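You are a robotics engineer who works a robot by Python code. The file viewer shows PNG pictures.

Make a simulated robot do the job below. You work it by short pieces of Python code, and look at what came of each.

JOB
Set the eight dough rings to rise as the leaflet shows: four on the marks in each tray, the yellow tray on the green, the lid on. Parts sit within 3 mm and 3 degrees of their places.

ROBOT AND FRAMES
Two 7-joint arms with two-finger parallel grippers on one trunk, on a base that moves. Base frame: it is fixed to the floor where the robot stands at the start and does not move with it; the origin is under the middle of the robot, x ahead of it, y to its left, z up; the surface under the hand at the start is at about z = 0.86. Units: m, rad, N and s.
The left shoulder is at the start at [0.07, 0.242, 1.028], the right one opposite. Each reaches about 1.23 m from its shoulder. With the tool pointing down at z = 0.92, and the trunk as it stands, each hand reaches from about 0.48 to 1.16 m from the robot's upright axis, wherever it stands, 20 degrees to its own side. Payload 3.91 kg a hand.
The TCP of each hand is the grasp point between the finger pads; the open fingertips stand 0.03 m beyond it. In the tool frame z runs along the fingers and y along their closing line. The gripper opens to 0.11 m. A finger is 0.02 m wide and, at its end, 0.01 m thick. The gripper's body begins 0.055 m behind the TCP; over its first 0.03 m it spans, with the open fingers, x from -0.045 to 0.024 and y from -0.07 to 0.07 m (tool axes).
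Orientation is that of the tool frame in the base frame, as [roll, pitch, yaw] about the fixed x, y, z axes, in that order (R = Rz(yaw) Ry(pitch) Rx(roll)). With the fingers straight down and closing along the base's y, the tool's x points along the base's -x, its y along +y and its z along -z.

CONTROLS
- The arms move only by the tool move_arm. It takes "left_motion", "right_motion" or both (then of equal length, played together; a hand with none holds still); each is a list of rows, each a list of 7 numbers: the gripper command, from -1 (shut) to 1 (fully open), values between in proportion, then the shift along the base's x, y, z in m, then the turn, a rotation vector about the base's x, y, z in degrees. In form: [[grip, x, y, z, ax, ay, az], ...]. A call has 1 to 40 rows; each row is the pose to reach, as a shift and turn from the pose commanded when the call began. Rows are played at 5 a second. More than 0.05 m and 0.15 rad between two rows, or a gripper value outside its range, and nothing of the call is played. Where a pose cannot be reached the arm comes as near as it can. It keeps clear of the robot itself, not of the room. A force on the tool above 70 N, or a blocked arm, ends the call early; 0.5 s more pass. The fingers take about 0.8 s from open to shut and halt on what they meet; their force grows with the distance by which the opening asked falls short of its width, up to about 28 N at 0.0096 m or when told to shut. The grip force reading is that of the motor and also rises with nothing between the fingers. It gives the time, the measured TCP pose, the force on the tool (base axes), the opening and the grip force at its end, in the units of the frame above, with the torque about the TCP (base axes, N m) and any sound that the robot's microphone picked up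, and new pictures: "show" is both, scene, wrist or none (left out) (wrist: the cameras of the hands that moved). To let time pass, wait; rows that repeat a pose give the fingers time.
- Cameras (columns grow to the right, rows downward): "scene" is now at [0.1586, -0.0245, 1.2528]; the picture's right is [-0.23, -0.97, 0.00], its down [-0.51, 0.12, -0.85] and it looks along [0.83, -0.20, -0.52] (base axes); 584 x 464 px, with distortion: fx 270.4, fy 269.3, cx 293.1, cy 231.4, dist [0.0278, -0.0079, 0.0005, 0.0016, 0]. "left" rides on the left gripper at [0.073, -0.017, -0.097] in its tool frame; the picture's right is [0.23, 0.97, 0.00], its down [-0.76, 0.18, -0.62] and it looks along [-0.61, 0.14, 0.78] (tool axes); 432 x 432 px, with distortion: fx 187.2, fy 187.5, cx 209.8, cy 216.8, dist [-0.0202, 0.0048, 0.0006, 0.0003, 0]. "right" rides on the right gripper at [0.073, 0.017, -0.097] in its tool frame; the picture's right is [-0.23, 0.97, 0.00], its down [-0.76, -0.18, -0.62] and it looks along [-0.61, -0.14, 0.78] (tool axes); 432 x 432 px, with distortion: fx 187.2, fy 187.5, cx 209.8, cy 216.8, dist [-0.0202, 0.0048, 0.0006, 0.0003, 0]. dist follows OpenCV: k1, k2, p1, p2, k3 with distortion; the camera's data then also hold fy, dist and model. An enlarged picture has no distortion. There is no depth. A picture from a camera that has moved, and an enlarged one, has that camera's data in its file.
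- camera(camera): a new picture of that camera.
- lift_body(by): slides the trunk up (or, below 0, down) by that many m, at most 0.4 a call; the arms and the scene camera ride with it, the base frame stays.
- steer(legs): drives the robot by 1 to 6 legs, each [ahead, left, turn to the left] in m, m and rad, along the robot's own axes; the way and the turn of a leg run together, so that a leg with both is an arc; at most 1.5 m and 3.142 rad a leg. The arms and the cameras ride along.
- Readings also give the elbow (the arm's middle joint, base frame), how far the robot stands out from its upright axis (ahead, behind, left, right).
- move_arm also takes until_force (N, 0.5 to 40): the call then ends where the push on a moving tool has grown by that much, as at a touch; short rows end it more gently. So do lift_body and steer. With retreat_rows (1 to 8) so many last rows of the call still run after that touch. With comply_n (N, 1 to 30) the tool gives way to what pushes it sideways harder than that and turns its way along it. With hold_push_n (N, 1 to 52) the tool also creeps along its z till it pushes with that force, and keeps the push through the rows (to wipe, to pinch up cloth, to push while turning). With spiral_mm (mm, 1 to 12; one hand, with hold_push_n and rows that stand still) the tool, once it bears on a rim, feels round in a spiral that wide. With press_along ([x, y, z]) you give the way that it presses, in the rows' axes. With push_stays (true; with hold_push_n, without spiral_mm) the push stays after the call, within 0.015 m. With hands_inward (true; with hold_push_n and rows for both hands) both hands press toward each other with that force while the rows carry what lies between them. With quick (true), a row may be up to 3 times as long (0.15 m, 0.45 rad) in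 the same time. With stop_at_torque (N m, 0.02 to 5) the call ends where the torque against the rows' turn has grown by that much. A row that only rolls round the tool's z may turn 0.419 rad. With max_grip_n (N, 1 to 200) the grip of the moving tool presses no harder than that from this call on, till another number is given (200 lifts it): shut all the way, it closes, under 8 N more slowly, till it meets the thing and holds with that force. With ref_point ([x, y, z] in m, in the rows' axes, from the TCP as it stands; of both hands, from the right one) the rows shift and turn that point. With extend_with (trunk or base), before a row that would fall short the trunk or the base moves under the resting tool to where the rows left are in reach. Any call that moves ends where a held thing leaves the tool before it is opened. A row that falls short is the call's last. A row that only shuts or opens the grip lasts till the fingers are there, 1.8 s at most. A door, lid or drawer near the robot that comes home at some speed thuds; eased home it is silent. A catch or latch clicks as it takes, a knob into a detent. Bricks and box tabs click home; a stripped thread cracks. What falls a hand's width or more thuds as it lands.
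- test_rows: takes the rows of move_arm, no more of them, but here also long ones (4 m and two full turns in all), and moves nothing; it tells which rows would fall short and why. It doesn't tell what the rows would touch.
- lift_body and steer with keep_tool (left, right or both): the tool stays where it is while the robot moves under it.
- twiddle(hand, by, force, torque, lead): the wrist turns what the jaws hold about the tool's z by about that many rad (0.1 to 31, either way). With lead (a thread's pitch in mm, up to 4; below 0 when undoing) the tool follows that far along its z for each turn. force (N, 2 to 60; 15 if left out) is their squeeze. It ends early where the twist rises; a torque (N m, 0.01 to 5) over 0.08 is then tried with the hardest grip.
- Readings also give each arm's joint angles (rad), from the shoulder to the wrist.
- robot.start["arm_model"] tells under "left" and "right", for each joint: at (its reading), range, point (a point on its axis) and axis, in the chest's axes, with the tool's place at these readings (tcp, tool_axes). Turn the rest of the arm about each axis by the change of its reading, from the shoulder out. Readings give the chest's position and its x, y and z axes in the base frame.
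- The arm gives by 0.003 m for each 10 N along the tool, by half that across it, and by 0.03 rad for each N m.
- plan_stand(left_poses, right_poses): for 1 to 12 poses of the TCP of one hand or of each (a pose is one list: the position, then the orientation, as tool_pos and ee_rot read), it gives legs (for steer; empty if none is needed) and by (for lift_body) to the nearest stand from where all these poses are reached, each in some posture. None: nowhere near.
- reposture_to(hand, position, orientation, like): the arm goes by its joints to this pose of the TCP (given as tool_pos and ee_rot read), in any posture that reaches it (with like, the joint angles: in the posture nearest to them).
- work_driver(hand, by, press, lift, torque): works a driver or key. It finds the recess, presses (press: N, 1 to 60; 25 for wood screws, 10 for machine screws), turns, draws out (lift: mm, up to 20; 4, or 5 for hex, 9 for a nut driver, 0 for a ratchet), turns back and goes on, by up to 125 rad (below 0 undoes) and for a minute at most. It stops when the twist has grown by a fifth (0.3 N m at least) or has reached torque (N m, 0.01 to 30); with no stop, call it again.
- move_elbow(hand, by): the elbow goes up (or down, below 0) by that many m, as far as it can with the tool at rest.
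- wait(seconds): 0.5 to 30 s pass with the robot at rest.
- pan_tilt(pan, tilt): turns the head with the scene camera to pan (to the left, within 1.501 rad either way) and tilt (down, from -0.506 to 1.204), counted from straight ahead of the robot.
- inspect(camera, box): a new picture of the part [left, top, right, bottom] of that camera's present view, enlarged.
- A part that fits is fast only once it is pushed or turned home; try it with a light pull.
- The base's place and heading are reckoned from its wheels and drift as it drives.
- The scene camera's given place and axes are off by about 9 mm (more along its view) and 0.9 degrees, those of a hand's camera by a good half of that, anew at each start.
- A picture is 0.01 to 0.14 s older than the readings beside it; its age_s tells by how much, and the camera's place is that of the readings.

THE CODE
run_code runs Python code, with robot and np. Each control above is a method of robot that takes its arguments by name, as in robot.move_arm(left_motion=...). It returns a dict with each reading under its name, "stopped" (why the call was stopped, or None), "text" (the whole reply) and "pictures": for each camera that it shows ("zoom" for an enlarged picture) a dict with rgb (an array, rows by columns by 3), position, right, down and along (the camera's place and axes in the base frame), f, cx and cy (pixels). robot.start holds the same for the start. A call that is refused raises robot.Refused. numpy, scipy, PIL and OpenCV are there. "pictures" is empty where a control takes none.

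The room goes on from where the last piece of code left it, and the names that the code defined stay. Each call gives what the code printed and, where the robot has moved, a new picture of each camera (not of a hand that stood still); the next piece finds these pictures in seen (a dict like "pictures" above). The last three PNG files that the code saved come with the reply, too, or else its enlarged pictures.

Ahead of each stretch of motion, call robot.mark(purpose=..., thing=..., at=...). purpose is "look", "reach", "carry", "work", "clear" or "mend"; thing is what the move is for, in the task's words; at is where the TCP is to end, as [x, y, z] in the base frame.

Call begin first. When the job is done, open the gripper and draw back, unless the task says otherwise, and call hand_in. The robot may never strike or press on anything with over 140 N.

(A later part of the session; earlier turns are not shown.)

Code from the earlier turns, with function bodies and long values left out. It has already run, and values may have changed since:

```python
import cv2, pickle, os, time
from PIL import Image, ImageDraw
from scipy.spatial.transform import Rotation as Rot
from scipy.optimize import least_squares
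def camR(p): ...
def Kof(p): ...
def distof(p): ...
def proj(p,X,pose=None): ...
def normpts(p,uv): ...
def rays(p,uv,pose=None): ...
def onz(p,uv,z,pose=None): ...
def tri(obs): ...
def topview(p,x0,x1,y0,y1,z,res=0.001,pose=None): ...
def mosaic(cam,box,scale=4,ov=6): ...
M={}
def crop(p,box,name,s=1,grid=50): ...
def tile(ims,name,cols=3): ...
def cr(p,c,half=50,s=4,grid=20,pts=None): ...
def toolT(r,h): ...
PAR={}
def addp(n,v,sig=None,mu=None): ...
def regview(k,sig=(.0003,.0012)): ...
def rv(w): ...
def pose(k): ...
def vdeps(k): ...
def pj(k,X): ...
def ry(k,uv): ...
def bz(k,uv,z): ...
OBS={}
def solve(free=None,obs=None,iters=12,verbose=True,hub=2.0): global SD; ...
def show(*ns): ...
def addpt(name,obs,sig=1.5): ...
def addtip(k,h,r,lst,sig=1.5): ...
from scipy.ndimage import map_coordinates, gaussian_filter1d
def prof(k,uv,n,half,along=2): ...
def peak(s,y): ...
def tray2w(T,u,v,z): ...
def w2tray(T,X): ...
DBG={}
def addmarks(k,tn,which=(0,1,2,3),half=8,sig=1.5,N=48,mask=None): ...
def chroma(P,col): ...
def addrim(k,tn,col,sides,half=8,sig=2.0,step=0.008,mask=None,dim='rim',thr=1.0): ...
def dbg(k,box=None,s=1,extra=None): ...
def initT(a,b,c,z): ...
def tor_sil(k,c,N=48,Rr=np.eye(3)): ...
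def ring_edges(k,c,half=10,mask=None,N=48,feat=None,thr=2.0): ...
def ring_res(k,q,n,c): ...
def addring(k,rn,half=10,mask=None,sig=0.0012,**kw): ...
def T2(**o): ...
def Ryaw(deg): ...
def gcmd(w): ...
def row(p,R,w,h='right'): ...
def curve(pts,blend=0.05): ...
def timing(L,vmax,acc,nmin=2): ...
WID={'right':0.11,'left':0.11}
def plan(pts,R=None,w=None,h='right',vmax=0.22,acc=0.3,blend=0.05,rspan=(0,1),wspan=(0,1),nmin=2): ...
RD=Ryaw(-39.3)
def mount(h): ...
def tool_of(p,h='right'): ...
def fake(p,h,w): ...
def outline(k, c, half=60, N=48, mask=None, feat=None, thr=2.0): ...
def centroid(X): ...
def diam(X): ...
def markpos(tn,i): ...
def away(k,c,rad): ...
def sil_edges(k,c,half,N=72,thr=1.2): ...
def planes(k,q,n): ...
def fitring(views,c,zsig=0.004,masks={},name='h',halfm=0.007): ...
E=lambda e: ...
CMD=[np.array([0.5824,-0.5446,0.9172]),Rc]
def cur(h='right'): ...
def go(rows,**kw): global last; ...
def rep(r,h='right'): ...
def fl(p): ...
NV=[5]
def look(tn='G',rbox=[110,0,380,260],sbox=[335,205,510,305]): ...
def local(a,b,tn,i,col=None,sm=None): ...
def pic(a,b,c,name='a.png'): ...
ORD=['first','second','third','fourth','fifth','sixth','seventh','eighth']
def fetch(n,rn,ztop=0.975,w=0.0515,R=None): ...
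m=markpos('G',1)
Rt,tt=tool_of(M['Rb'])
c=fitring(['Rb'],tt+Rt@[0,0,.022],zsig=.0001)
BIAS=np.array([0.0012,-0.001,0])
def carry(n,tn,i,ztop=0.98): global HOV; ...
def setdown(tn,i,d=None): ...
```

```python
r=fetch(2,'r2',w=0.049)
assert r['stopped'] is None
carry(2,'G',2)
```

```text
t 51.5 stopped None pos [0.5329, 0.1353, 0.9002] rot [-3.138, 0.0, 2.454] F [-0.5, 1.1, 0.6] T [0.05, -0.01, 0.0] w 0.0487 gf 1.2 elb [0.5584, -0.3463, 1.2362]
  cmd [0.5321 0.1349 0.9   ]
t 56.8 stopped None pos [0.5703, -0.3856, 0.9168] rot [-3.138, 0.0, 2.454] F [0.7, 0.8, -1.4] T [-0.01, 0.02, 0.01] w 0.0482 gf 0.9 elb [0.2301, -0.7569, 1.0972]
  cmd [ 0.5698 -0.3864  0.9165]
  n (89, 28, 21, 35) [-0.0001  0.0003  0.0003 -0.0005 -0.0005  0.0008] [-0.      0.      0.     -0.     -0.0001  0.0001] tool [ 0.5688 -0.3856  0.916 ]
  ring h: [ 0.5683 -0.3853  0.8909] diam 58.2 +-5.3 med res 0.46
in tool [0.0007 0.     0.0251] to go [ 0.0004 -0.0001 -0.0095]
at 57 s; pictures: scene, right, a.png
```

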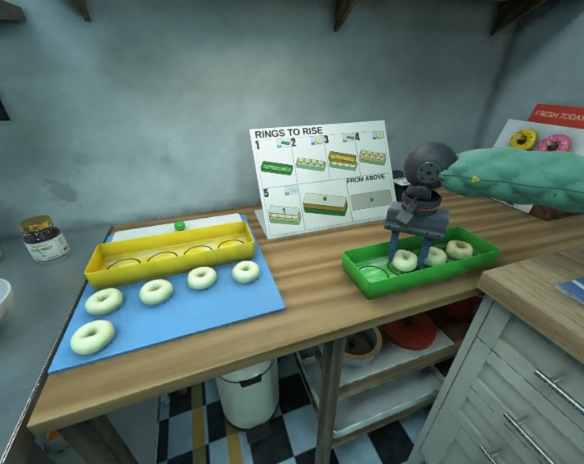

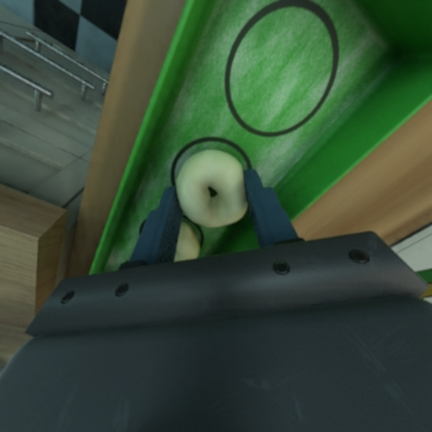

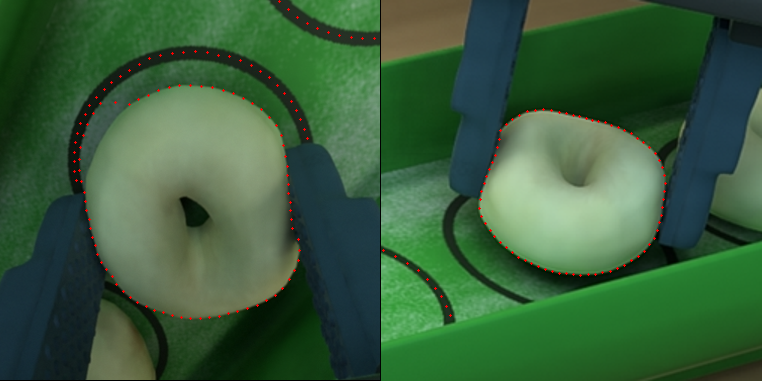

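```python
setdown('G',2,[0.0004,-0.0004,-0.009])
```

```text
t 58.1 stopped None pos [0.5708, -0.3869, 0.9062] rot [-3.134, 0.0, 2.454] F [0.5, 0.0, 0.3] T [-0.01, 0.01, -0.02] w 0.0704 gf 0.1 elb [0.2273, -0.7534, 1.0937]
  cmd [ 0.5702 -0.3868  0.906 ]
  n (95, 22, 21, 37) [-0.0009 -0.0003 -0.0007 -0.0001 -0.0003  0.0001] [-0.     -0.      0.      0.0001 -0.0001 -0.    ] tool [ 0.5707 -0.3857  0.9056]
  ring h: [ 0.5692 -0.3862  0.8815] diam 60.6 +-5.1 med res 0.37
off [ 0.0006 -0.0008  0.    ]
  ring h: [ 0.5689 -0.3851  0.8834] diam 59.2 +-4.1 med res 0.37
off [0.0002 0.0002 0.002 ]
at 58 s; pictures: scene, right, a.png
```

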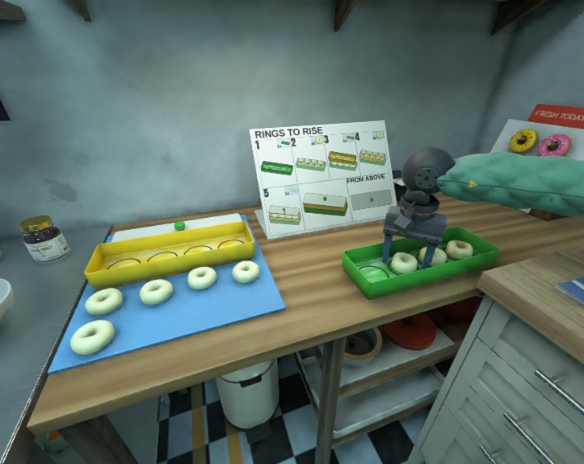

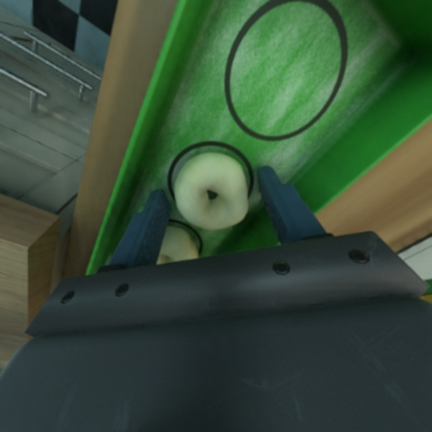

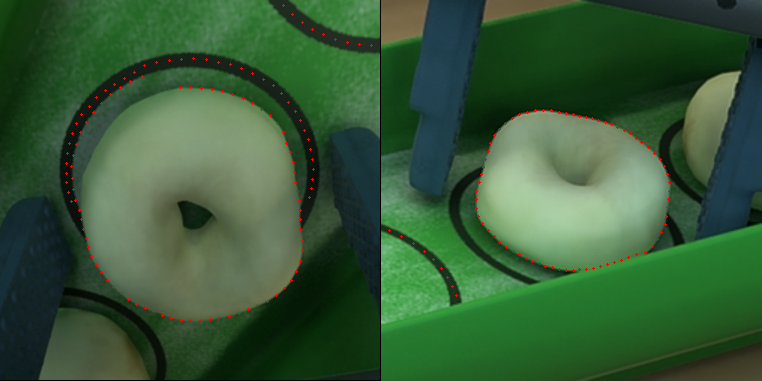

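```python
def carry(n,tn,i,ztop=0.978,**kw):
    global HOV
    m=markpos(tn,i);p0,_=cur();t=m+BIAS+[0,0,0.046]
    robot.mark(purpose='carry',thing=f'{ORD[n]} dough ring to its mark in the {"green" if tn[0]=="G" else "yellow"} tray',at=fl(t-[0,0,0.009]))
    r=go(plan([[p0[0],p0[1],ztop],[t[0],t[1],ztop],t],RD,vmax=0.24,acc=0.25,blend=0.05))
    a,b=look(**kw);Rt,tt,hc=local(a,b,tn,i)
    c=fitring([a,b],hc);print('in tool',(c-tt)@Rt,'to go',m+[0,0,0.011]-c);pic(a,b,c)
    HOV=m+[0,0,0.011]-c
def local(a,b,tn,i,col=None,sm=None):
    col=col or tn[0];Rt,tt=tool_of(M[a]);hc=tt+Rt@[0,0,0.026]
    for hf in (14,10):
        n=(addmarks(a,tn,range(i,min(4,i+2)),half=hf,sig=3,N=72),addrim(a,tn,col,['-v','+v']+(['+u'] if i==3 else []),hf,sig=4,step=.004,mask=lambda q:(q[:,1]<560)|(q[:,0]<90)),addmarks(b,tn,range(i+1,4),half=hf),addrim(b,tn,col,['+v','-u'],hf,mask=away(b,hc,0.075)))
        solve(free=['v_'+a,'v_'+b],verbose=False)
    print('  n',n,PAR['v_'+a],PAR['v_'+b],'tool',tt)
    return Rt,tt,hc
r=fetch(3,'r3',w=0.0508)
assert r['stopped'] is None
carry(3,'G',3)
```

```text
t 65.9 stopped None pos [0.524, 0.2239, 0.9002] rot [-3.137, 0.001, 2.454] F [-0.4, 0.1, 0.3] T [0.01, 0.02, -0.02] w 0.0491 gf 0.5 elb [0.5703, -0.2581, 1.2361]
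  cmd [0.5235 0.2241 0.9   ]
t 70.8 stopped None pos [0.5615, -0.3071, 0.9169] rot [-3.137, 0.001, 2.454] F [0.2, 0.1, -1.0] T [-0.01, -0.02, 0.0] w 0.0491 gf 0.9 elb [0.2889, -0.7279, 1.1247]
  cmd [ 0.5619 -0.307   0.9165]
  n (30, 47, 0, 40) [-0.0008  0.0001  0.0006  0.0013  0.0008 -0.0001] [-0. -0.  0.  0. -0.  0.] tool [ 0.562  -0.3077  0.9158]
  ring h: [ 0.5607 -0.3071  0.8902] diam 57.6 +-4.2 med res 0.38
in tool [ 0.0014 -0.0003  0.0256] to go [-0.      0.0011 -0.0087]
at 71 s; pictures: scene, right, a.png
```

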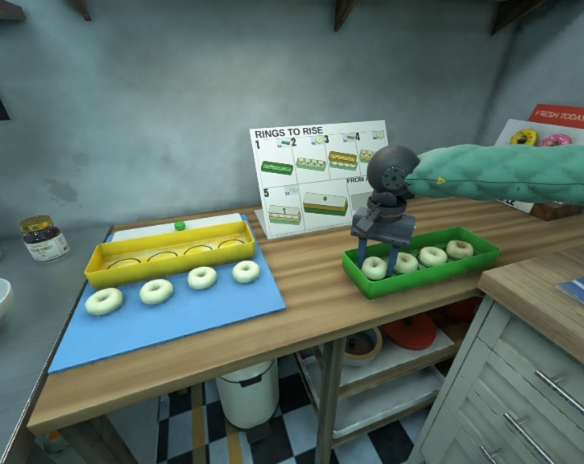

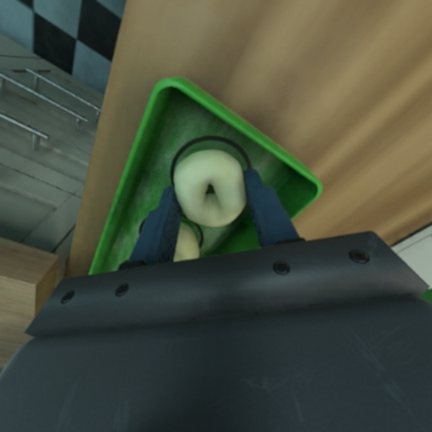

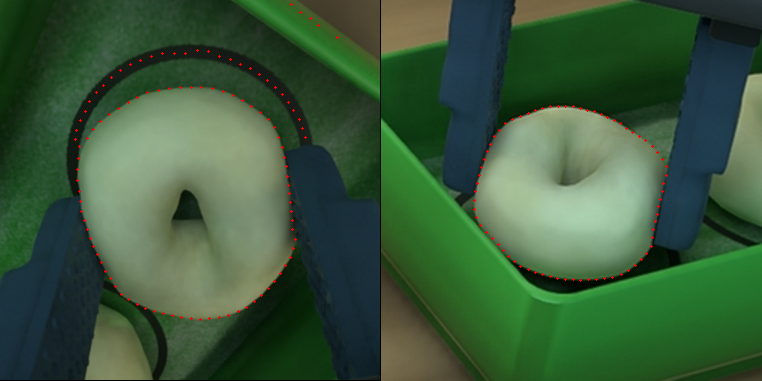

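```python
setdown('G',3,[0.0001,0.0007,-0.0085])
dbg(f'R{NV[0]}').save('b.png');dbg(f'S{NV[0]}').save('c.png')
```

```text
t 72.1 stopped None pos [0.5637, -0.3048, 0.9059] rot [3.141, -0.006, 2.455] F [-0.1, 0.1, -0.8] T [0.0, -0.03, 0.01] w 0.0702 gf 0.1 elb [0.2889, -0.7301, 1.1207]
  cmd [ 0.562  -0.3063  0.9065]
  n (31, 54, 0, 40) [-0.0011  0.001   0.0014  0.0012  0.0008  0.0001] [-0.     -0.      0.      0.     -0.0001  0.0001] tool [ 0.5618 -0.3051  0.9077]
  ring h: [ 0.5611 -0.3076  0.8815] diam 58.9 +-2.6 med res 0.27
off [ 0.0004 -0.0016  0.    ]
  ring h: [ 0.5592 -0.3048  0.8863] diam 55.5 +-2.0 med res 0.57
off [-0.0015  0.0012  0.0048]
at 72 s; pictures: scene, right, a.png, b.png, c.png
```

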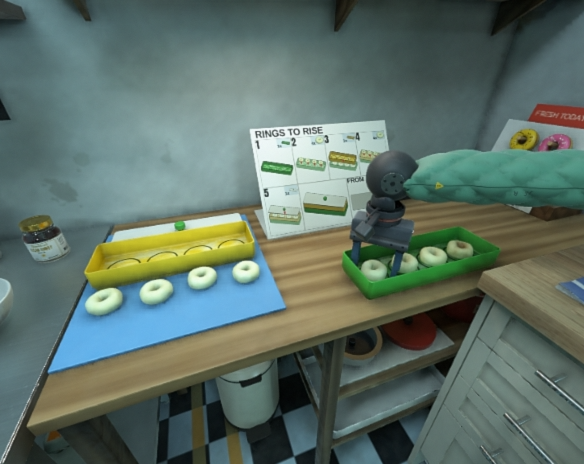

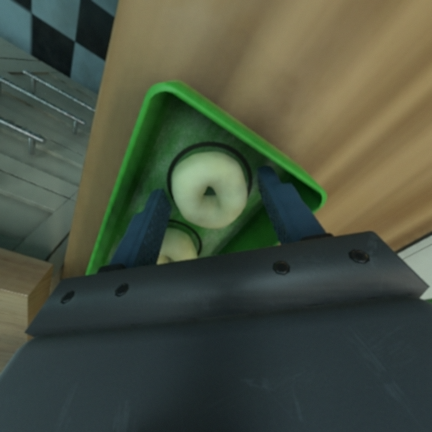

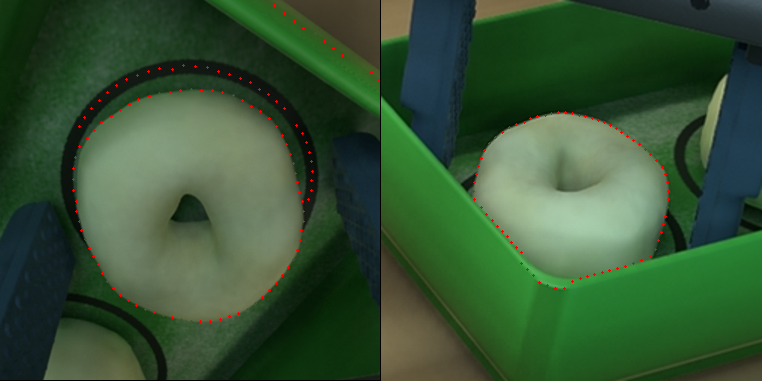

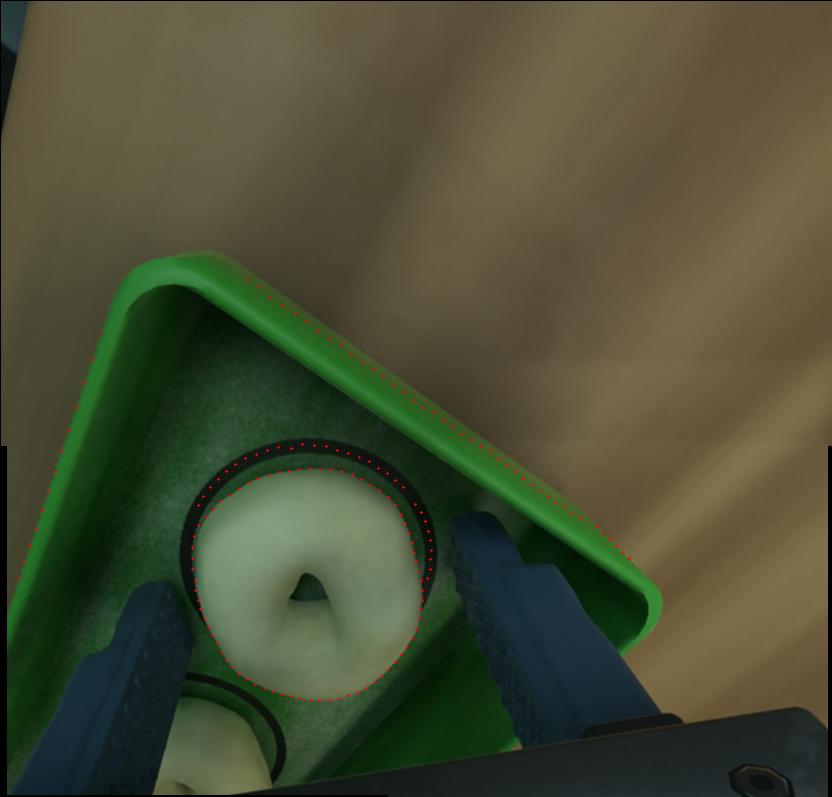

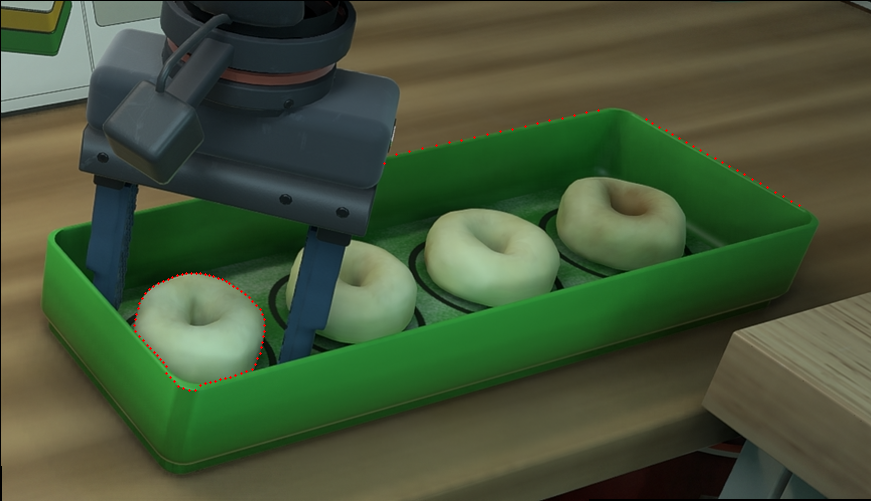

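```python
addp('Ld',[0.8535,0.121,0.1,0.878]);addp('lid',[0.1696,0.0573,0.0],[.003,.003,1e-6])
for hf in (14,7):
    print(addrim('L0','Ld','W',['+v','+u'],hf,dim='lid',mask=lambda q:(q[:,0]>500)&(q[:,1]>872)),addrim('S0','Ld','W',['+v','+u','-u'],hf,dim='lid',mask=lambda q:(np.abs(q[:,0]-706)>30)&(q[:,1]<965-(q[:,0]-385)*0.163-4)),addrim('R0','Ld','W',['+v','-u'],hf,dim='lid',mask=lambda q:(q[:,1]<755)|(q[:,0]>1460)))
    solve(free=['Ld','lid'],verbose=0.1)
show('Ld','lid','p_knob','Y')
def wallpt(k,uv,tn,side,off):
    T=PAR[tn];t,d=ry(k,uv);c,s=np.cos(T[2]),np.sin(T[2]);n=np.array([c,s,0]) if side=='v' else np.array([-s,c,0])
    lam=(off-(t[:2]-T[:2])@n[:2])/(d@n);X=t+d*lam[:,None];return np.c_[np.array(w2tray(T,X)).T,X[:,2]]
def wallview(k,tn,side,off,r0,r1,z0,z1,res=0.0002):
    a=np.arange(r1,r0,-res);z=np.arange(z1,z0,-res);A,Zz=np.meshgrid(a,z)
    X=tray2w(PAR[tn],A.ravel(),A.ravel()*0+off,0) if side=='v' else tray2w(PAR[tn],A.ravel()*0+off,A.ravel(),0);X[:,2]=Zz.ravel()
    uv=pj(k,X).astype(np.float32);im=cv2.remap(M[k]['rgb'],uv[:,0].reshape(A.shape),uv[:,1].reshape(A.shape),cv2.INTER_CUBIC)
    im=Image.fromarray((255*(im/255.)**0.65).astype(np.uint8));d=ImageDraw.Draw(im)
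    for zz in np.arange(np.ceil(z0*200)/200,z1,0.005): d.line([0,(z1-zz)/res,8,(z1-zz)/res],fill='red');d.text((10,(z1-zz)/res-5),f'{zz:.3f}',fill='red')
    for aa in np.arange(np.ceil(r0*100)/100,r1,0.01): d.line([(r1-aa)/res,0,(r1-aa)/res,8],fill='red');d.text(((r1-aa)/res+2,8),f'{aa:.2f}',fill='red')
    return im
tile([wallview('S5','G','v',-0.0573,0.10,0.19,0.85,0.915),wallview('S5','G','v',-0.0573,-0.19,-0.10,0.85,0.915),wallview('S5','G','u',0.1696,-0.02,0.07,0.85,0.915),wallview('S0','Y','v',-0.0573,0.10,0.19,0.858,0.923),wallview('S0','Y','v',-0.0573,-0.19,-0.10,0.858,0.923),cr(M['S0'],(706,895),32,5)],'a.png',3)
```

```text
56 50 31
{'rim_Ld_L0': 0.21, 'rim_Ld_S0': 0.14, 'rim_Ld_R0': 0.18}
56 50 31
{'rim_Ld_L0': 0.21, 'rim_Ld_S0': 0.14, 'rim_Ld_R0': 0.18}
Ld [0.8557 0.1216 0.1003 0.877 ] +- [0.003  0.0004 0.003  0.0005]
lid [0.1698 0.0573 0.    ] +- [0.0002 0.003  0.    ]
p_knob [0.8543 0.1212 0.8992] +- None
Y [0.7257 0.1091 0.0999 0.8788] +- None
at 72 s; pictures: a.png
```

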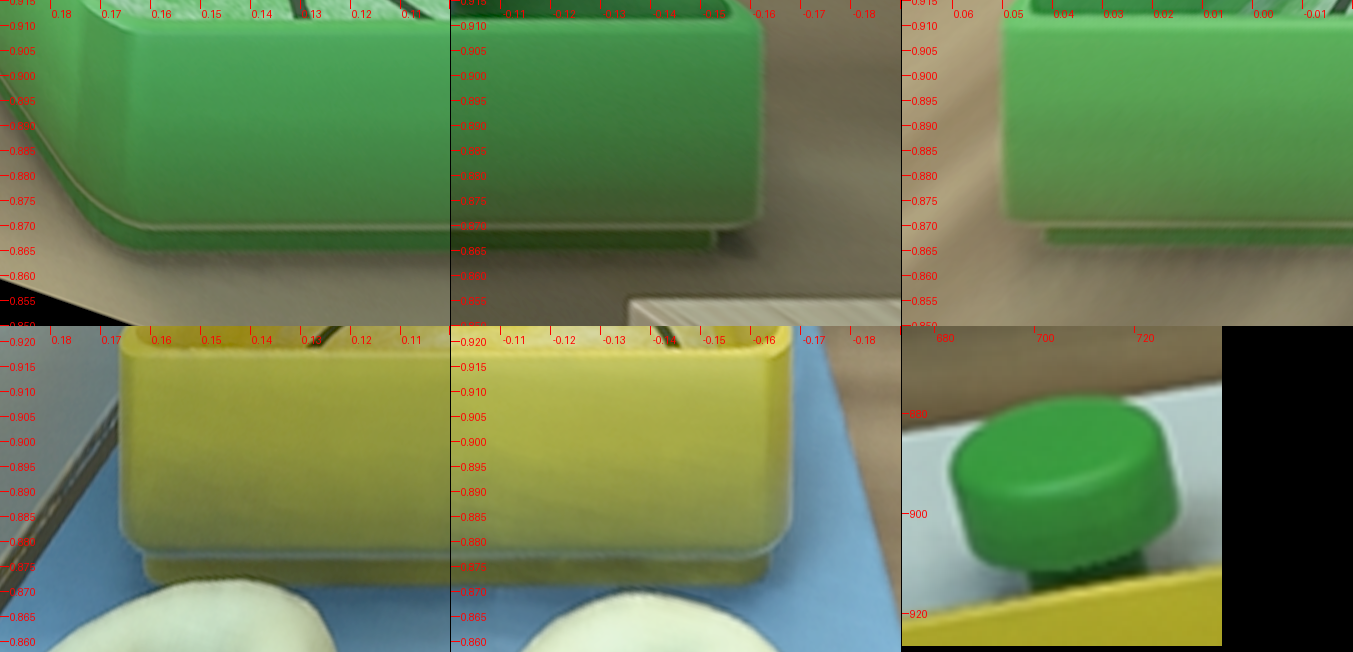

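```python
RT=Ryaw(np.degrees(PAR['Y'][2])-90)
t=tray2w(PAR['Y'],0,0.0558,0.9165)[0];p0,_=cur()
rows=plan([[p0[0],p0[1],0.99],[t[0],t[1],1.0],t],RT,0.026,vmax=0.22,acc=0.2,blend=0.045,wspan=(0.2,0.7),rspan=(.14,.82))
rows+=[row(t,RT,0.012),row(t,RT,0.0)]
print(len(rows),robot.test_rows(right_motion=rows)['text'])
robot.mark(purpose='reach',thing='yellow tray',at=fl(t))
r=go(rows,max_grip_n=200)
z=robot.inspect(camera='scene',box=[340,200,505,310])
```

```text
22 every row is in reach
t 77.8 stopped None pos [0.7814, 0.1139, 0.9165] rot [3.14, -0.001, 1.673] F [-0.7, -0.2, -0.5] T [0.12, -0.07, -0.06] w 0.0027 gf 28.4 elb [0.5731, -0.341, 1.2063]
  cmd [0.7813 0.1147 0.9165]
at 78 s; pictures: scene, right, 209_zoom.png
```

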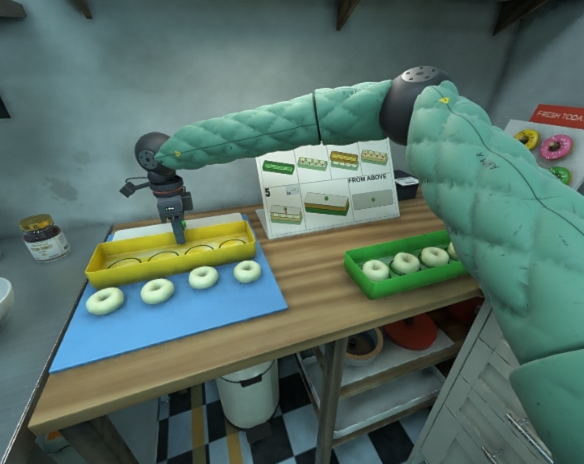

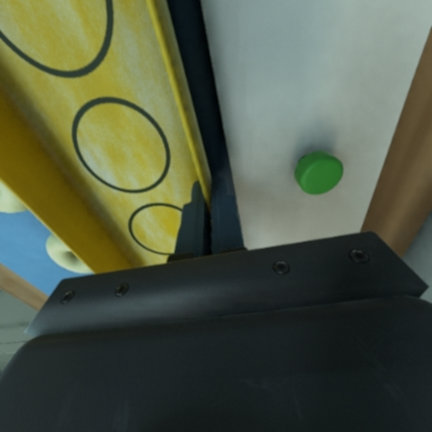

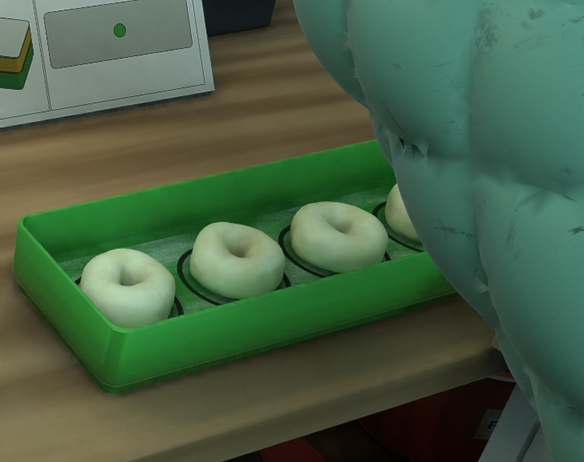

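```python
M['Ry']=mosaic('right',[0,0,432,275],3);regview('Ry',(.0006,.0015))
M['Sy']=mosaic('scene',[75,200,275,320],5);regview('Sy',(.0005,.0012))
dbg('Ry',s=0.6).save('a.png')
p0,_=cur();t=tray2w(PAR['G'],0,0.0558,0.973)[0]+[0.0005,-0.0005,0]
rows=plan([[p0[0],p0[1],0.99],[0.66,-0.10,0.99],[t[0],t[1],0.99],t],RT,vmax=0.17,acc=0.12,blend=[0.035,0.12,0.03])
print(len(rows),robot.test_rows(right_motion=rows)['text'])
robot.mark(purpose='carry',thing='yellow tray onto the green tray',at=fl([t[0],t[1],0.949]))
r=go(rows)
```

```text
26 every row is in reach
t 83.9 stopped None pos [0.63, -0.4206, 0.9733] rot [-3.141, -0.001, 1.672] F [-0.5, 0.2, -2.2] T [0.03, -0.1, 0.0] w 0.0027 gf 27.5 elb [0.2464, -0.7434, 1.1306]
  cmd [ 0.6286 -0.42    0.973 ]
at 84 s; pictures: scene, right, a.png
```

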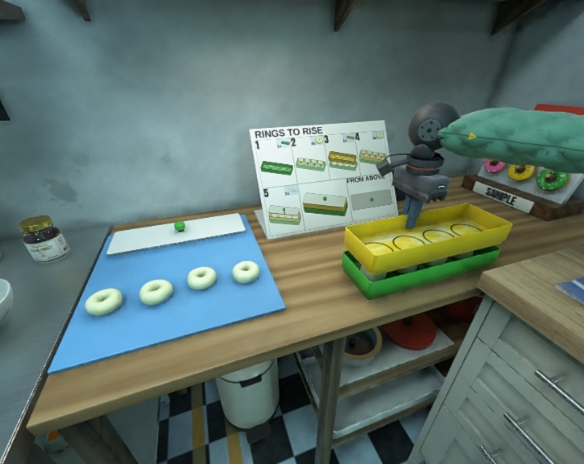

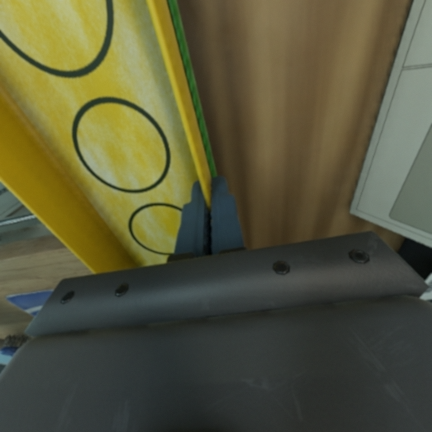

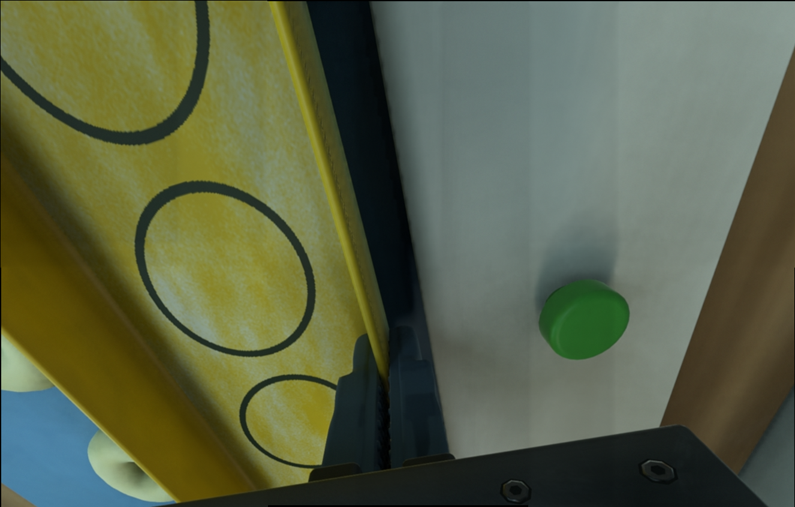

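```python
a,b=look(rbox=[0,0,282,275],sbox=[335,185,520,305])
addp('H',[PAR['G'][0]+.001,PAR['G'][1],PAR['G'][2],0.9355])
def fit6(tn,a,b,dim='rim',extra=[],zs=None):
    T=PAR[tn].copy();A,B,h=PAR[dim];pitch,rad=PAR['mk']
    def loc(k,U,x,z):
        t,d=ry(k,U);R=Rot.from_euler('xyz',[x[4],x[5],x[2]]).as_matrix();t=(t-[x[0],x[1],x[3]])@R;d=d@R
        X=t+d*((z-t[2])/d[:,2])[:,None];return X[:,1],X[:,0]
    def f(x):
        out=[]
        for k in (a,b):
            if f'mk_{tn}_{k}' in DBG:
                u,v=loc(k,DBG[f'mk_{tn}_{k}'],x,0);i=np.clip(np.round(u/pitch+1.5),0,3);out.append(np.hypot(u-(i-1.5)*pitch,v)-rad)
            if f'rim_{tn}_{k}' in DBG:
                u,v=loc(k,DBG[f'rim_{tn}_{k}'],x,h);out.append(np.maximum(np.abs(u)-A,np.abs(v)-B))
        return np.r_[np.concatenate(out)/0.0003,x[4:]/0.03]
    s=least_squares(f,np.r_[T,0,0],loss='cauchy',x_scale=0.001);print('  fit6',s.x,'med',np.median(np.abs(s.fun)));return s.x
for hf in (12,7):
    print(addrim(b,'G','G',['-u'],hf,mask=lambda q:q[:,0]>pj(b,tray2w(PAR['G'],-.17,-.035,.908))[0,0]),addrim(a,'G','G',['+v'],hf,step=.004,sig=3,mask=lambda q:q[:,1]<520))
    print(addmarks(a,'H',(1,2,3),half=hf,sig=3),addmarks(b,'H',half=hf),addrim(b,'H','Y',['+v','-u'],hf,mask=away(b,CMD[0],0.025)),addrim(a,'H','Y',['-v'],hf+6,sig=4,step=.004,mask=lambda q:q[:,1]<820))
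    solve(free=['H','v_'+a,'v_'+b],verbose=0.1)
show('H','G','v_'+a,'v_'+b);x=fit6('H',a,b)
def boxpts(tn,z,inset=0):
    A,B=PAR['rim'][:2]-inset;t=np.linspace(-1,1,25);s=np.linspace(-1,1,9)
    return tray2w(PAR[tn],np.r_[t*A,t*A,s*0+A,s*0-A],np.r_[t*0+B,t*0-B,s*B,s*B],PAR[tn][3]+z)
dbg(b,s=1.4,extra=pj(b,np.vstack([boxpts('G',-0.0008),boxpts('H',-0.0008)]))).save('a.png');dbg(a,s=0.8).save('b.png')
```

```text
0 17
94 96 54 21
{'rim_G_R13': 0.54, 'mk_H_R13': 0.5, 'mk_H_S13': 0.3, 'rim_H_S13': 0.14, 'rim_H_R13': 0.1}
0 26
94 93 54 20
{'rim_G_R13': 0.25, 'mk_H_R13': 0.47, 'mk_H_S13': 0.3}
H [ 0.5699 -0.4245  0.0991  0.9359] +- [0.0003 0.0005 0.0017 0.0005]
G [ 0.5726 -0.4251  0.0999  0.8705] +- None
v_R13 [-0.0026  0.0006 -0.     -0.0001 -0.002  -0.0022] +- [0.0003 0.0005 0.0005 0.0014 0.0013 0.0013]
v_S13 [ 0.0002  0.0002 -0.0002 -0.0007  0.0016  0.0003] +- [0.0004 0.0004 0.0005 0.0009 0.0007 0.0009]
  fit6 [ 0.5699 -0.4245  0.0985  0.9359 -0.0003 -0.0004] med 0.3116449688939325
at 84 s; pictures: a.png, b.png
```

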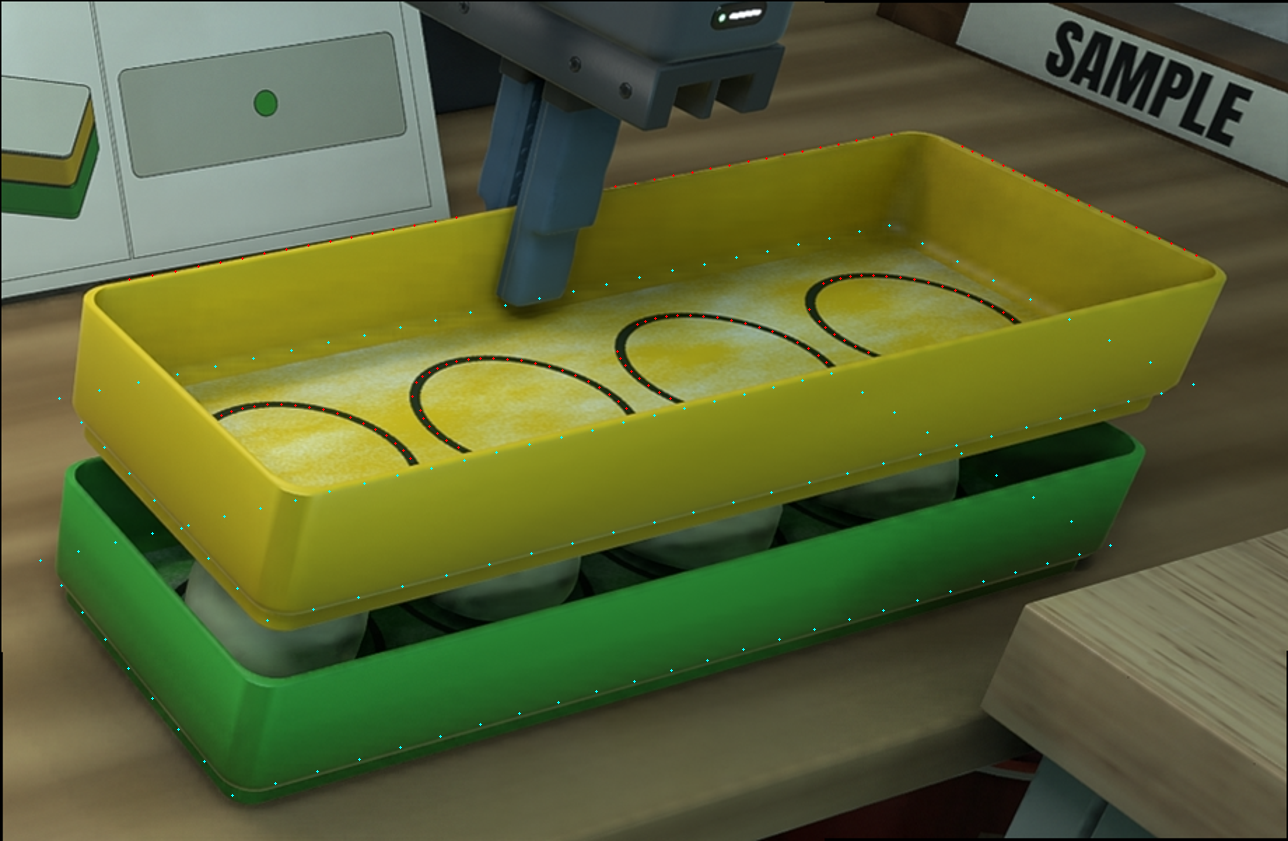

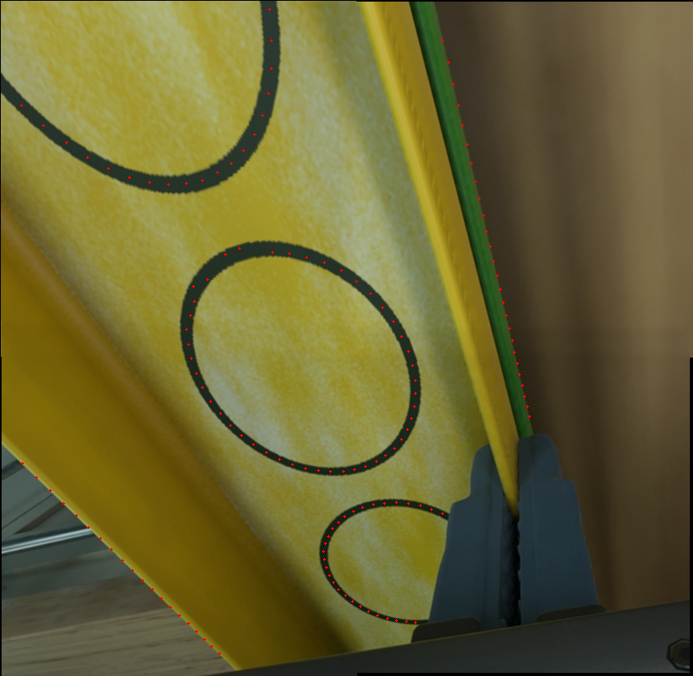

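```python
addp('step',[PAR['rim'][0],PAR['rim'][1],-0.0008])
addp('stepl',[PAR['rim'][0],PAR['rim'][1],-0.0008],[1e-4,1e-4,.001])
def addline(k,tn,feat,sides,dim,half=8,sig=1.5,step=0.008,mask=None,mode='ridge',thr=0.3,tag='ln'):
    T=PAR[tn];a_,b_,h=PAR[dim];U=[];SS=[];SC=[]
    for sd in sides:
        sg=1 if sd[0]=='+' else -1
        if sd[1]=='v':
            t=np.arange(-a_+.015,a_-.015,step);f=lambda e,t:pj(k,tray2w(T,t,t*0+sg*(b_+e),T[3]+h))
        else:
            t=np.arange(-b_+.015,b_-.015,step/2);f=lambda e,t:pj(k,tray2w(T,t*0+sg*(a_+e),t,T[3]+h))
        uv=f(0,t);tg=f(0,t+.001)-uv;tg/=np.linalg.norm(tg,axis=1,keepdims=True);n=np.c_[-tg[:,1],tg[:,0]]
        sc=((f(.001,t)-uv)*n).sum(1)*1000;n*=np.sign(sc)[:,None];sc=np.abs(sc)
        s,P=prof(k,uv,n,half)
        y=-gaussian_filter1d(feat(P),2,axis=1,order=2 if mode=='ridge' else 1)
        o,bb,ii=peak(s,y);ok=(bb>thr)&(np.abs(o)<half-1.6)&(P.sum(2).min(1)>5);q=uv+n*o[:,None]
        if mask is not None: ok&=mask(q)
        U.append(q[ok]);SS.append(np.tile([sg*(sd[1]=='u'),sg*(sd[1]=='v')],(ok.sum(),1)));SC.append(sc[ok])
    U=np.vstack(U);SS=np.vstack(SS);SC=np.concatenate(SC)
    if len(U)<3: return 0
    def res():
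        T=PAR[tn];a_,b_,h=PAR[dim];u,v=w2tray(T,bz(k,U,T[3]+h))
        return (SS[:,0]*u+SS[:,1]*v-np.abs(SS[:,0])*a_-np.abs(SS[:,1])*b_)*SC/sig
    OBS[f'{tag}_{tn}_{k}']=(vdeps(k)+[tn,dim],res);DBG[f'{tag}_{tn}_{k}']=U
    return len(U)
print(addline('S5','G',lambda P:P[...,0],['-v','+u'],'stepl',5),addline('S0','G',lambda P:P[...,0],['-v','+u'],'stepl',5));solve(free=['stepl']);show('stepl')
PAR['v_'+a]*=0;PAR['v_'+b]*=0;PAR['H'][0]+=.002
for hf in (10,6):
    print(addrim(a,'G','G',['+v'],hf,step=.004,sig=3,dim='step',mask=lambda q:q[:,1]<520),addline(b,'G',lambda P:P[...,0],['-v','+u'],'stepl',5),addline(b,'H',lambda P:P[...,2],['-v','+u'],'stepl',6))
    solve(free=['H','v_'+a,'v_'+b],verbose=0.1)
show('H','G','v_'+a,'v_'+b);x=fit6('H',a,b)
dbg(b,s=1.2).save('a.png')
```

```text
61 61
{'ln_G_S5': 0.12, 'ln_G_S0': 0.12}
stepl [ 0.1695  0.0574 -0.0005] +- [0.0001 0.0001 0.0001]
33 61 61
{'mk_H_R13': 0.47, 'mk_H_S13': 0.32, 'rim_H_S13': 0.24, 'rim_H_R13': 0.12, 'ln_H_S13': 0.28}
33 61 61
{'mk_H_R13': 0.47, 'mk_H_S13': 0.32, 'rim_H_S13': 0.24, 'rim_H_R13': 0.12, 'ln_H_S13': 0.28}
H [ 0.5721 -0.4244  0.1     0.9353] +- [0.0002 0.0002 0.0013 0.0002]
G [ 0.5726 -0.4251  0.0999  0.8705] +- None
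v_R13 [-0.0007  0.0001 -0.0001  0.0007  0.0001 -0.0011] +- [0.0003 0.0003 0.0004 0.0013 0.0013 0.0013]
v_S13 [ 0.0001 -0.0004  0.0007 -0.0007 -0.      0.0002] +- [0.0004 0.0004 0.0004 0.0007 0.0006 0.0007]
  fit6 [ 0.5721 -0.4243  0.0989  0.9354 -0.0002 -0.0005] med 0.32869682179997867
at 84 s; pictures: a.png
```

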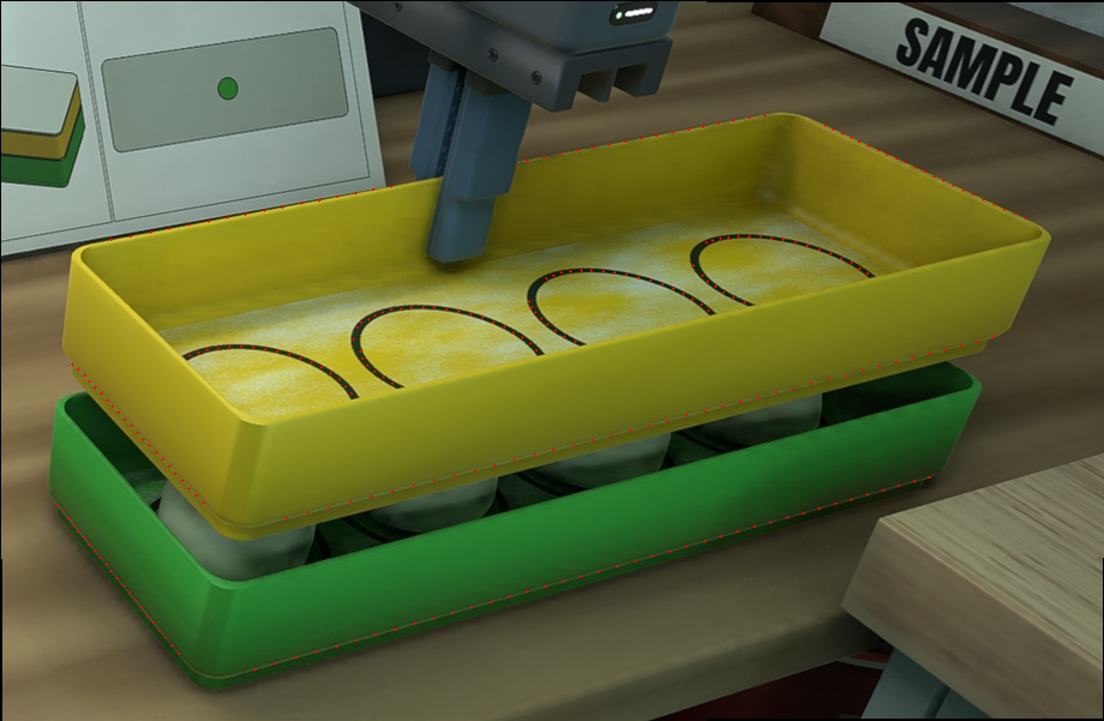

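```python
p0=CMD[0].copy();C0=[CMD[0].copy(),CMD[1]]
rows=[row(p0+[0.0003,-0.0007,-dz],RT,0.0) for dz in (0.004,0.009,0.013,0.016,0.0185,0.021,0.023,0.025,0.0265,0.028)]
robot.mark(purpose='carry',thing='yellow tray onto the green tray',at=fl(p0+[0.0003,-0.0007,-0.025]))
r=go(rows,until_force=4)
def stack(tn='H'):
    a,b=look(rbox=[0,0,282,275],sbox=[335,185,520,305])
    for hf in (12,6):
        print(addrim(a,'G','G',['+v'],hf,step=.004,sig=3,dim='step',mask=lambda q:q[:,1]<520),addline(b,'G',lambda P:P[...,0],['-v','+u'],'stepl',hf),addline(b,tn,lambda P:P[...,2],['-v','+u'],'stepl',6),
          addmarks(a,tn,(1,2,3),half=hf,sig=3),addmarks(b,tn,half=hf),addrim(b,tn,'Y',['+v','-u'],hf,mask=away(b,CMD[0],0.025)),addrim(a,tn,'Y',['-v'],hf+6,sig=4,step=.004,mask=lambda q:q[:,1]<820))
        solve(free=[tn,'v_'+a,'v_'+b],verbose=0.4)
    show(tn,'G','v_'+a,'v_'+b);x=fit6(tn,a,b)
    Image.fromarray(M[b]['rgb']).save('a.png')
PAR['H'][3]+=CMD[0][2]-0.9733;PAR['H'][:2]=PAR['G'][:2]
stack()
```

```text
t 86.2 stopped stopped in row 9 (right hand): the force on the tool changed by as much as was asked; the commanded pose now lies on the row's line, as far along as the tool got pos [0.6296, -0.4208, 0.9511] rot [-3.14, -0.001, 1.672] F [0.2, -0.7, -1.3] T [-0.01, -0.14, 0.03] w 0.0027 gf 27.5 elb [0.2449, -0.7484, 1.1233]
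  | stopped in row 9 (right hand): the force on the tool changed by as much as was asked; the commanded pose now lies on the row's line, as far along as the tool got
  cmd [ 0.6296 -0.4208  0.9511]
29 61 56 94 104 54 20
{'mk_H_R13': 0.67, 'mk_H_S13': 0.49, 'rim_H_S13': 0.54, 'rim_H_R13': 0.76, 'rim_G_R14': 5.23, 'ln_G_S14': 23.33, 'ln_H_S14': 0.93, 'mk_H_R14': 1.32, 'mk_H_S14': 0.57, 'rim_H_S14': 0.68, 'rim_H_R14': 1.88}
0 0 60 84 103 54 20
{'mk_H_R13': 0.66, 'mk_H_S13': 0.49, 'rim_H_S13': 0.54, 'rim_H_R13': 0.75, 'rim_G_R14': 5.04, 'ln_G_S14': 23.45, 'ln_H_S14': 1.16, 'mk_H_R14': 1.4, 'mk_H_S14': 0.55, 'rim_H_S14': 0.68, 'rim_H_R14': 2.83}
H [ 0.5724 -0.4246  0.1047  0.9348] +- [0.0001 0.0001 0.0008 0.0001]
G [ 0.5726 -0.4251  0.0999  0.8705] +- None
v_R14 [-0.0019  0.0106 -0.0129 -0.008  -0.0065 -0.0019] +- [0.0003 0.0003 0.0003 0.0014 0.0014 0.0014]
v_S14 [ 0.0005 -0.0062 -0.0013  0.0175  0.0059 -0.0034] +- [0.0004 0.0004 0.0004 0.0007 0.0006 0.0007]
  fit6 [ 0.5731 -0.4257  0.1078  0.9336 -0.0032 -0.0208] med 0.9995278149566948
at 86 s; pictures: scene, right, a.png
```

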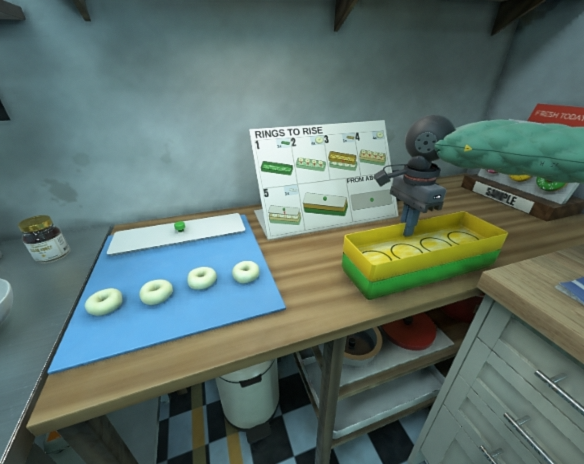

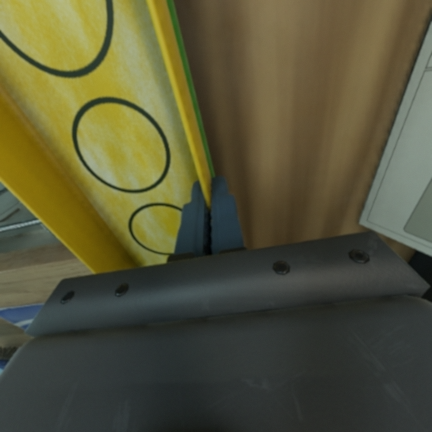

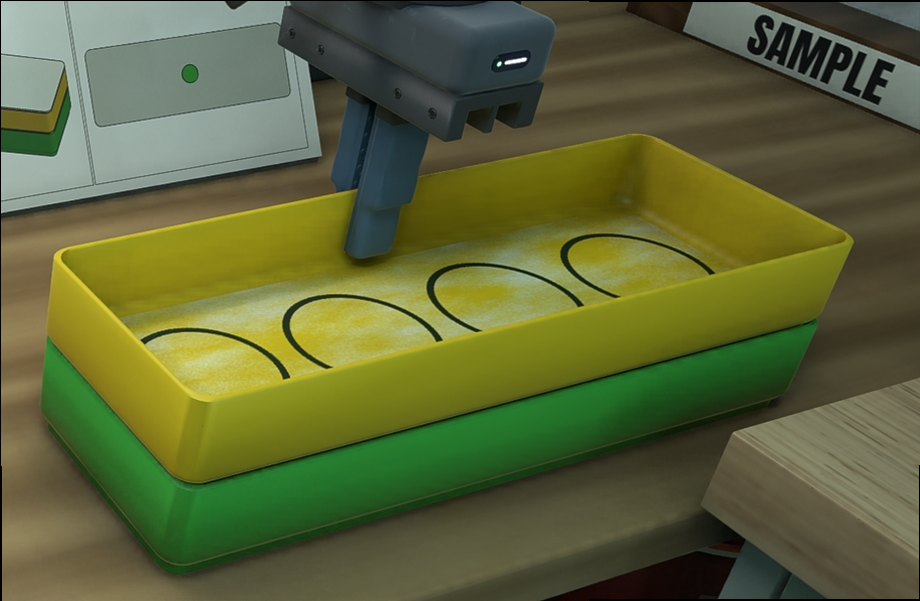

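```python
def drop(pat):
    for D in (OBS,DBG):
        for k in [k for k in D if pat in k]: D.pop(k)
drop('_H_');drop('R14');drop('S14')
def stack(tn,a,b,free=[]):
    PAR['v_'+a]*=0;PAR['v_'+b]*=0
    for hf in (12,6):
        print(addrim(a,'G','G',['+v'],hf,step=.004,sig=3,dim='step',mask=lambda q:q[:,1]<520),addline(b,'G',lambda P:P[...,0],['-v','+u'],'stepl',6),
          addmarks(a,tn,(1,2,3),half=hf,sig=3),addmarks(b,tn,half=hf),addrim(b,tn,'Y',['+v','-u'],hf,mask=away(b,CMD[0],0.025)),addrim(a,tn,'Y',['-v'],hf+6,sig=4,step=.004,mask=lambda q:q[:,1]<820))
        solve(free=[tn,'v_'+a,'v_'+b]+free,verbose=0.4)
    show(tn,'G','v_'+a,'v_'+b);x=fit6(tn,a,b)
addp('Y2',[*PAR['G'][:3],0.912]);stack('Y2','R14','S14')
tile([wallview('S14','G','v',-0.0573,0.10,0.19,0.89,0.93),wallview('S14','G','v',-0.0573,-0.19,-0.10,0.89,0.93),wallview('S14','G','u',0.1696,-0.02,0.07,0.89,0.93)],'a.png',3)
```

```text
29 61 94 105 54 20
{'mk_Y2_R14': 0.48}
29 61 94 102 54 20
{'mk_Y2_R14': 0.45}
Y2 [ 0.5731 -0.4245  0.1005  0.9132] +- [0.0002 0.0003 0.0015 0.0002]
G [ 0.5726 -0.4251  0.0999  0.8705] +- None
v_R14 [-0.0007 -0.0003 -0.0004  0.0006 -0.0007 -0.0006] +- [0.0003 0.0003 0.0004 0.0013 0.0013 0.0013]
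v_S14 [ 0.     -0.      0.0001  0.0001 -0.      0.0004] +- [0.0004 0.0004 0.0005 0.0007 0.0006 0.0007]
  fit6 [ 0.573  -0.4244  0.0999  0.9133 -0.0006  0.0004] med 0.3030325171994933
at 86 s; pictures: a.png
```

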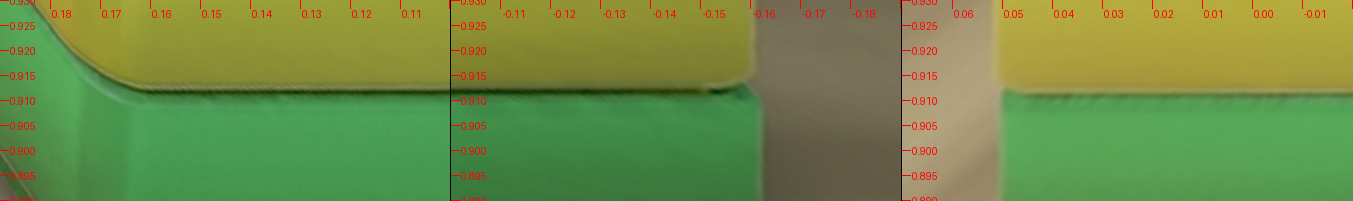

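```python
CMD[0]=C0[0]+[0.0003,-0.0007,-0.0222];CMD[1]=C0[1]
p=CMD[0]+[0,0,-0.0006]
robot.mark(purpose='clear',thing='yellow tray',at=fl(p))
r=go([row(p,RT,0.0),row(p,RT,0.012),row(p,RT,0.026)])
a,b=look(rbox=[0,0,282,275],sbox=[335,185,520,305])
drop('_Y2_');stack('Y2',a,b)
tile([wallview(b,'G','v',-0.0573,0.10,0.19,0.89,0.93),wallview(b,'G','v',-0.0573,-0.19,-0.10,0.89,0.93),wallview(b,'G','u',0.1696,-0.02,0.07,0.89,0.93)],'a.png',3)
M['Sr']=mosaic('scene',[75,200,290,330],5);regview('Sr',(.0005,.0012))
for i in range(4,8): c=fitring(['Sr'],PAR[f'r{i}'],zsig=.0001,name=f'r{i}');print(c-PAR[f'r{i}'])
dbg('Sr').save('b.png')
```

```text
t 87.5 stopped None pos [0.6292, -0.4213, 0.9494] rot [-3.137, -0.003, 1.675] F [-1.1, -1.0, 0.0] T [-0.01, 0.01, 0.0] w 0.0255 gf 0.0 elb [0.2449, -0.7484, 1.1233]
  cmd [ 0.6289 -0.4207  0.9502]
29 61 89 101 53 20
{'mk_Y2_R15': 0.48}
29 61 89 103 53 20
{'mk_Y2_R15': 0.45}
Y2 [ 0.5726 -0.4247  0.0998  0.9134] +- [0.0002 0.0003 0.0015 0.0002]
G [ 0.5726 -0.4251  0.0999  0.8705] +- None
v_R15 [-0.0003 -0.0006 -0.      0.0007 -0.0001 -0.0001] +- [0.0003 0.0003 0.0004 0.0013 0.0013 0.0013]
v_S15 [-0.     -0.      0.      0.0001  0.      0.0003] +- [0.0004 0.0004 0.0005 0.0007 0.0006 0.0007]
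  fit6 [ 0.5726 -0.4247  0.0994  0.9134 -0.0004  0.0012] med 0.30646853832902443
  ring r4: [ 0.6301 -0.0363  0.8788] diam 59.2 +-0.7 med res 0.18
[ 0.0003 -0.0003  0.    ]
  ring r5: [0.6332 0.0565 0.8786] diam 58.7 +-0.8 med res 0.28
[-0. -0.  0.]
  ring r6: [0.612  0.1428 0.8788] diam 59.2 +-0.3 med res 0.33
[0.0001 0.0002 0.    ]
  ring r7: [0.6066 0.2325 0.8793] diam 59.0 +-0.7 med res 0.15
[-0.0004 -0.0001  0.    ]
at 88 s; pictures: scene, right, a.png, b.png
```

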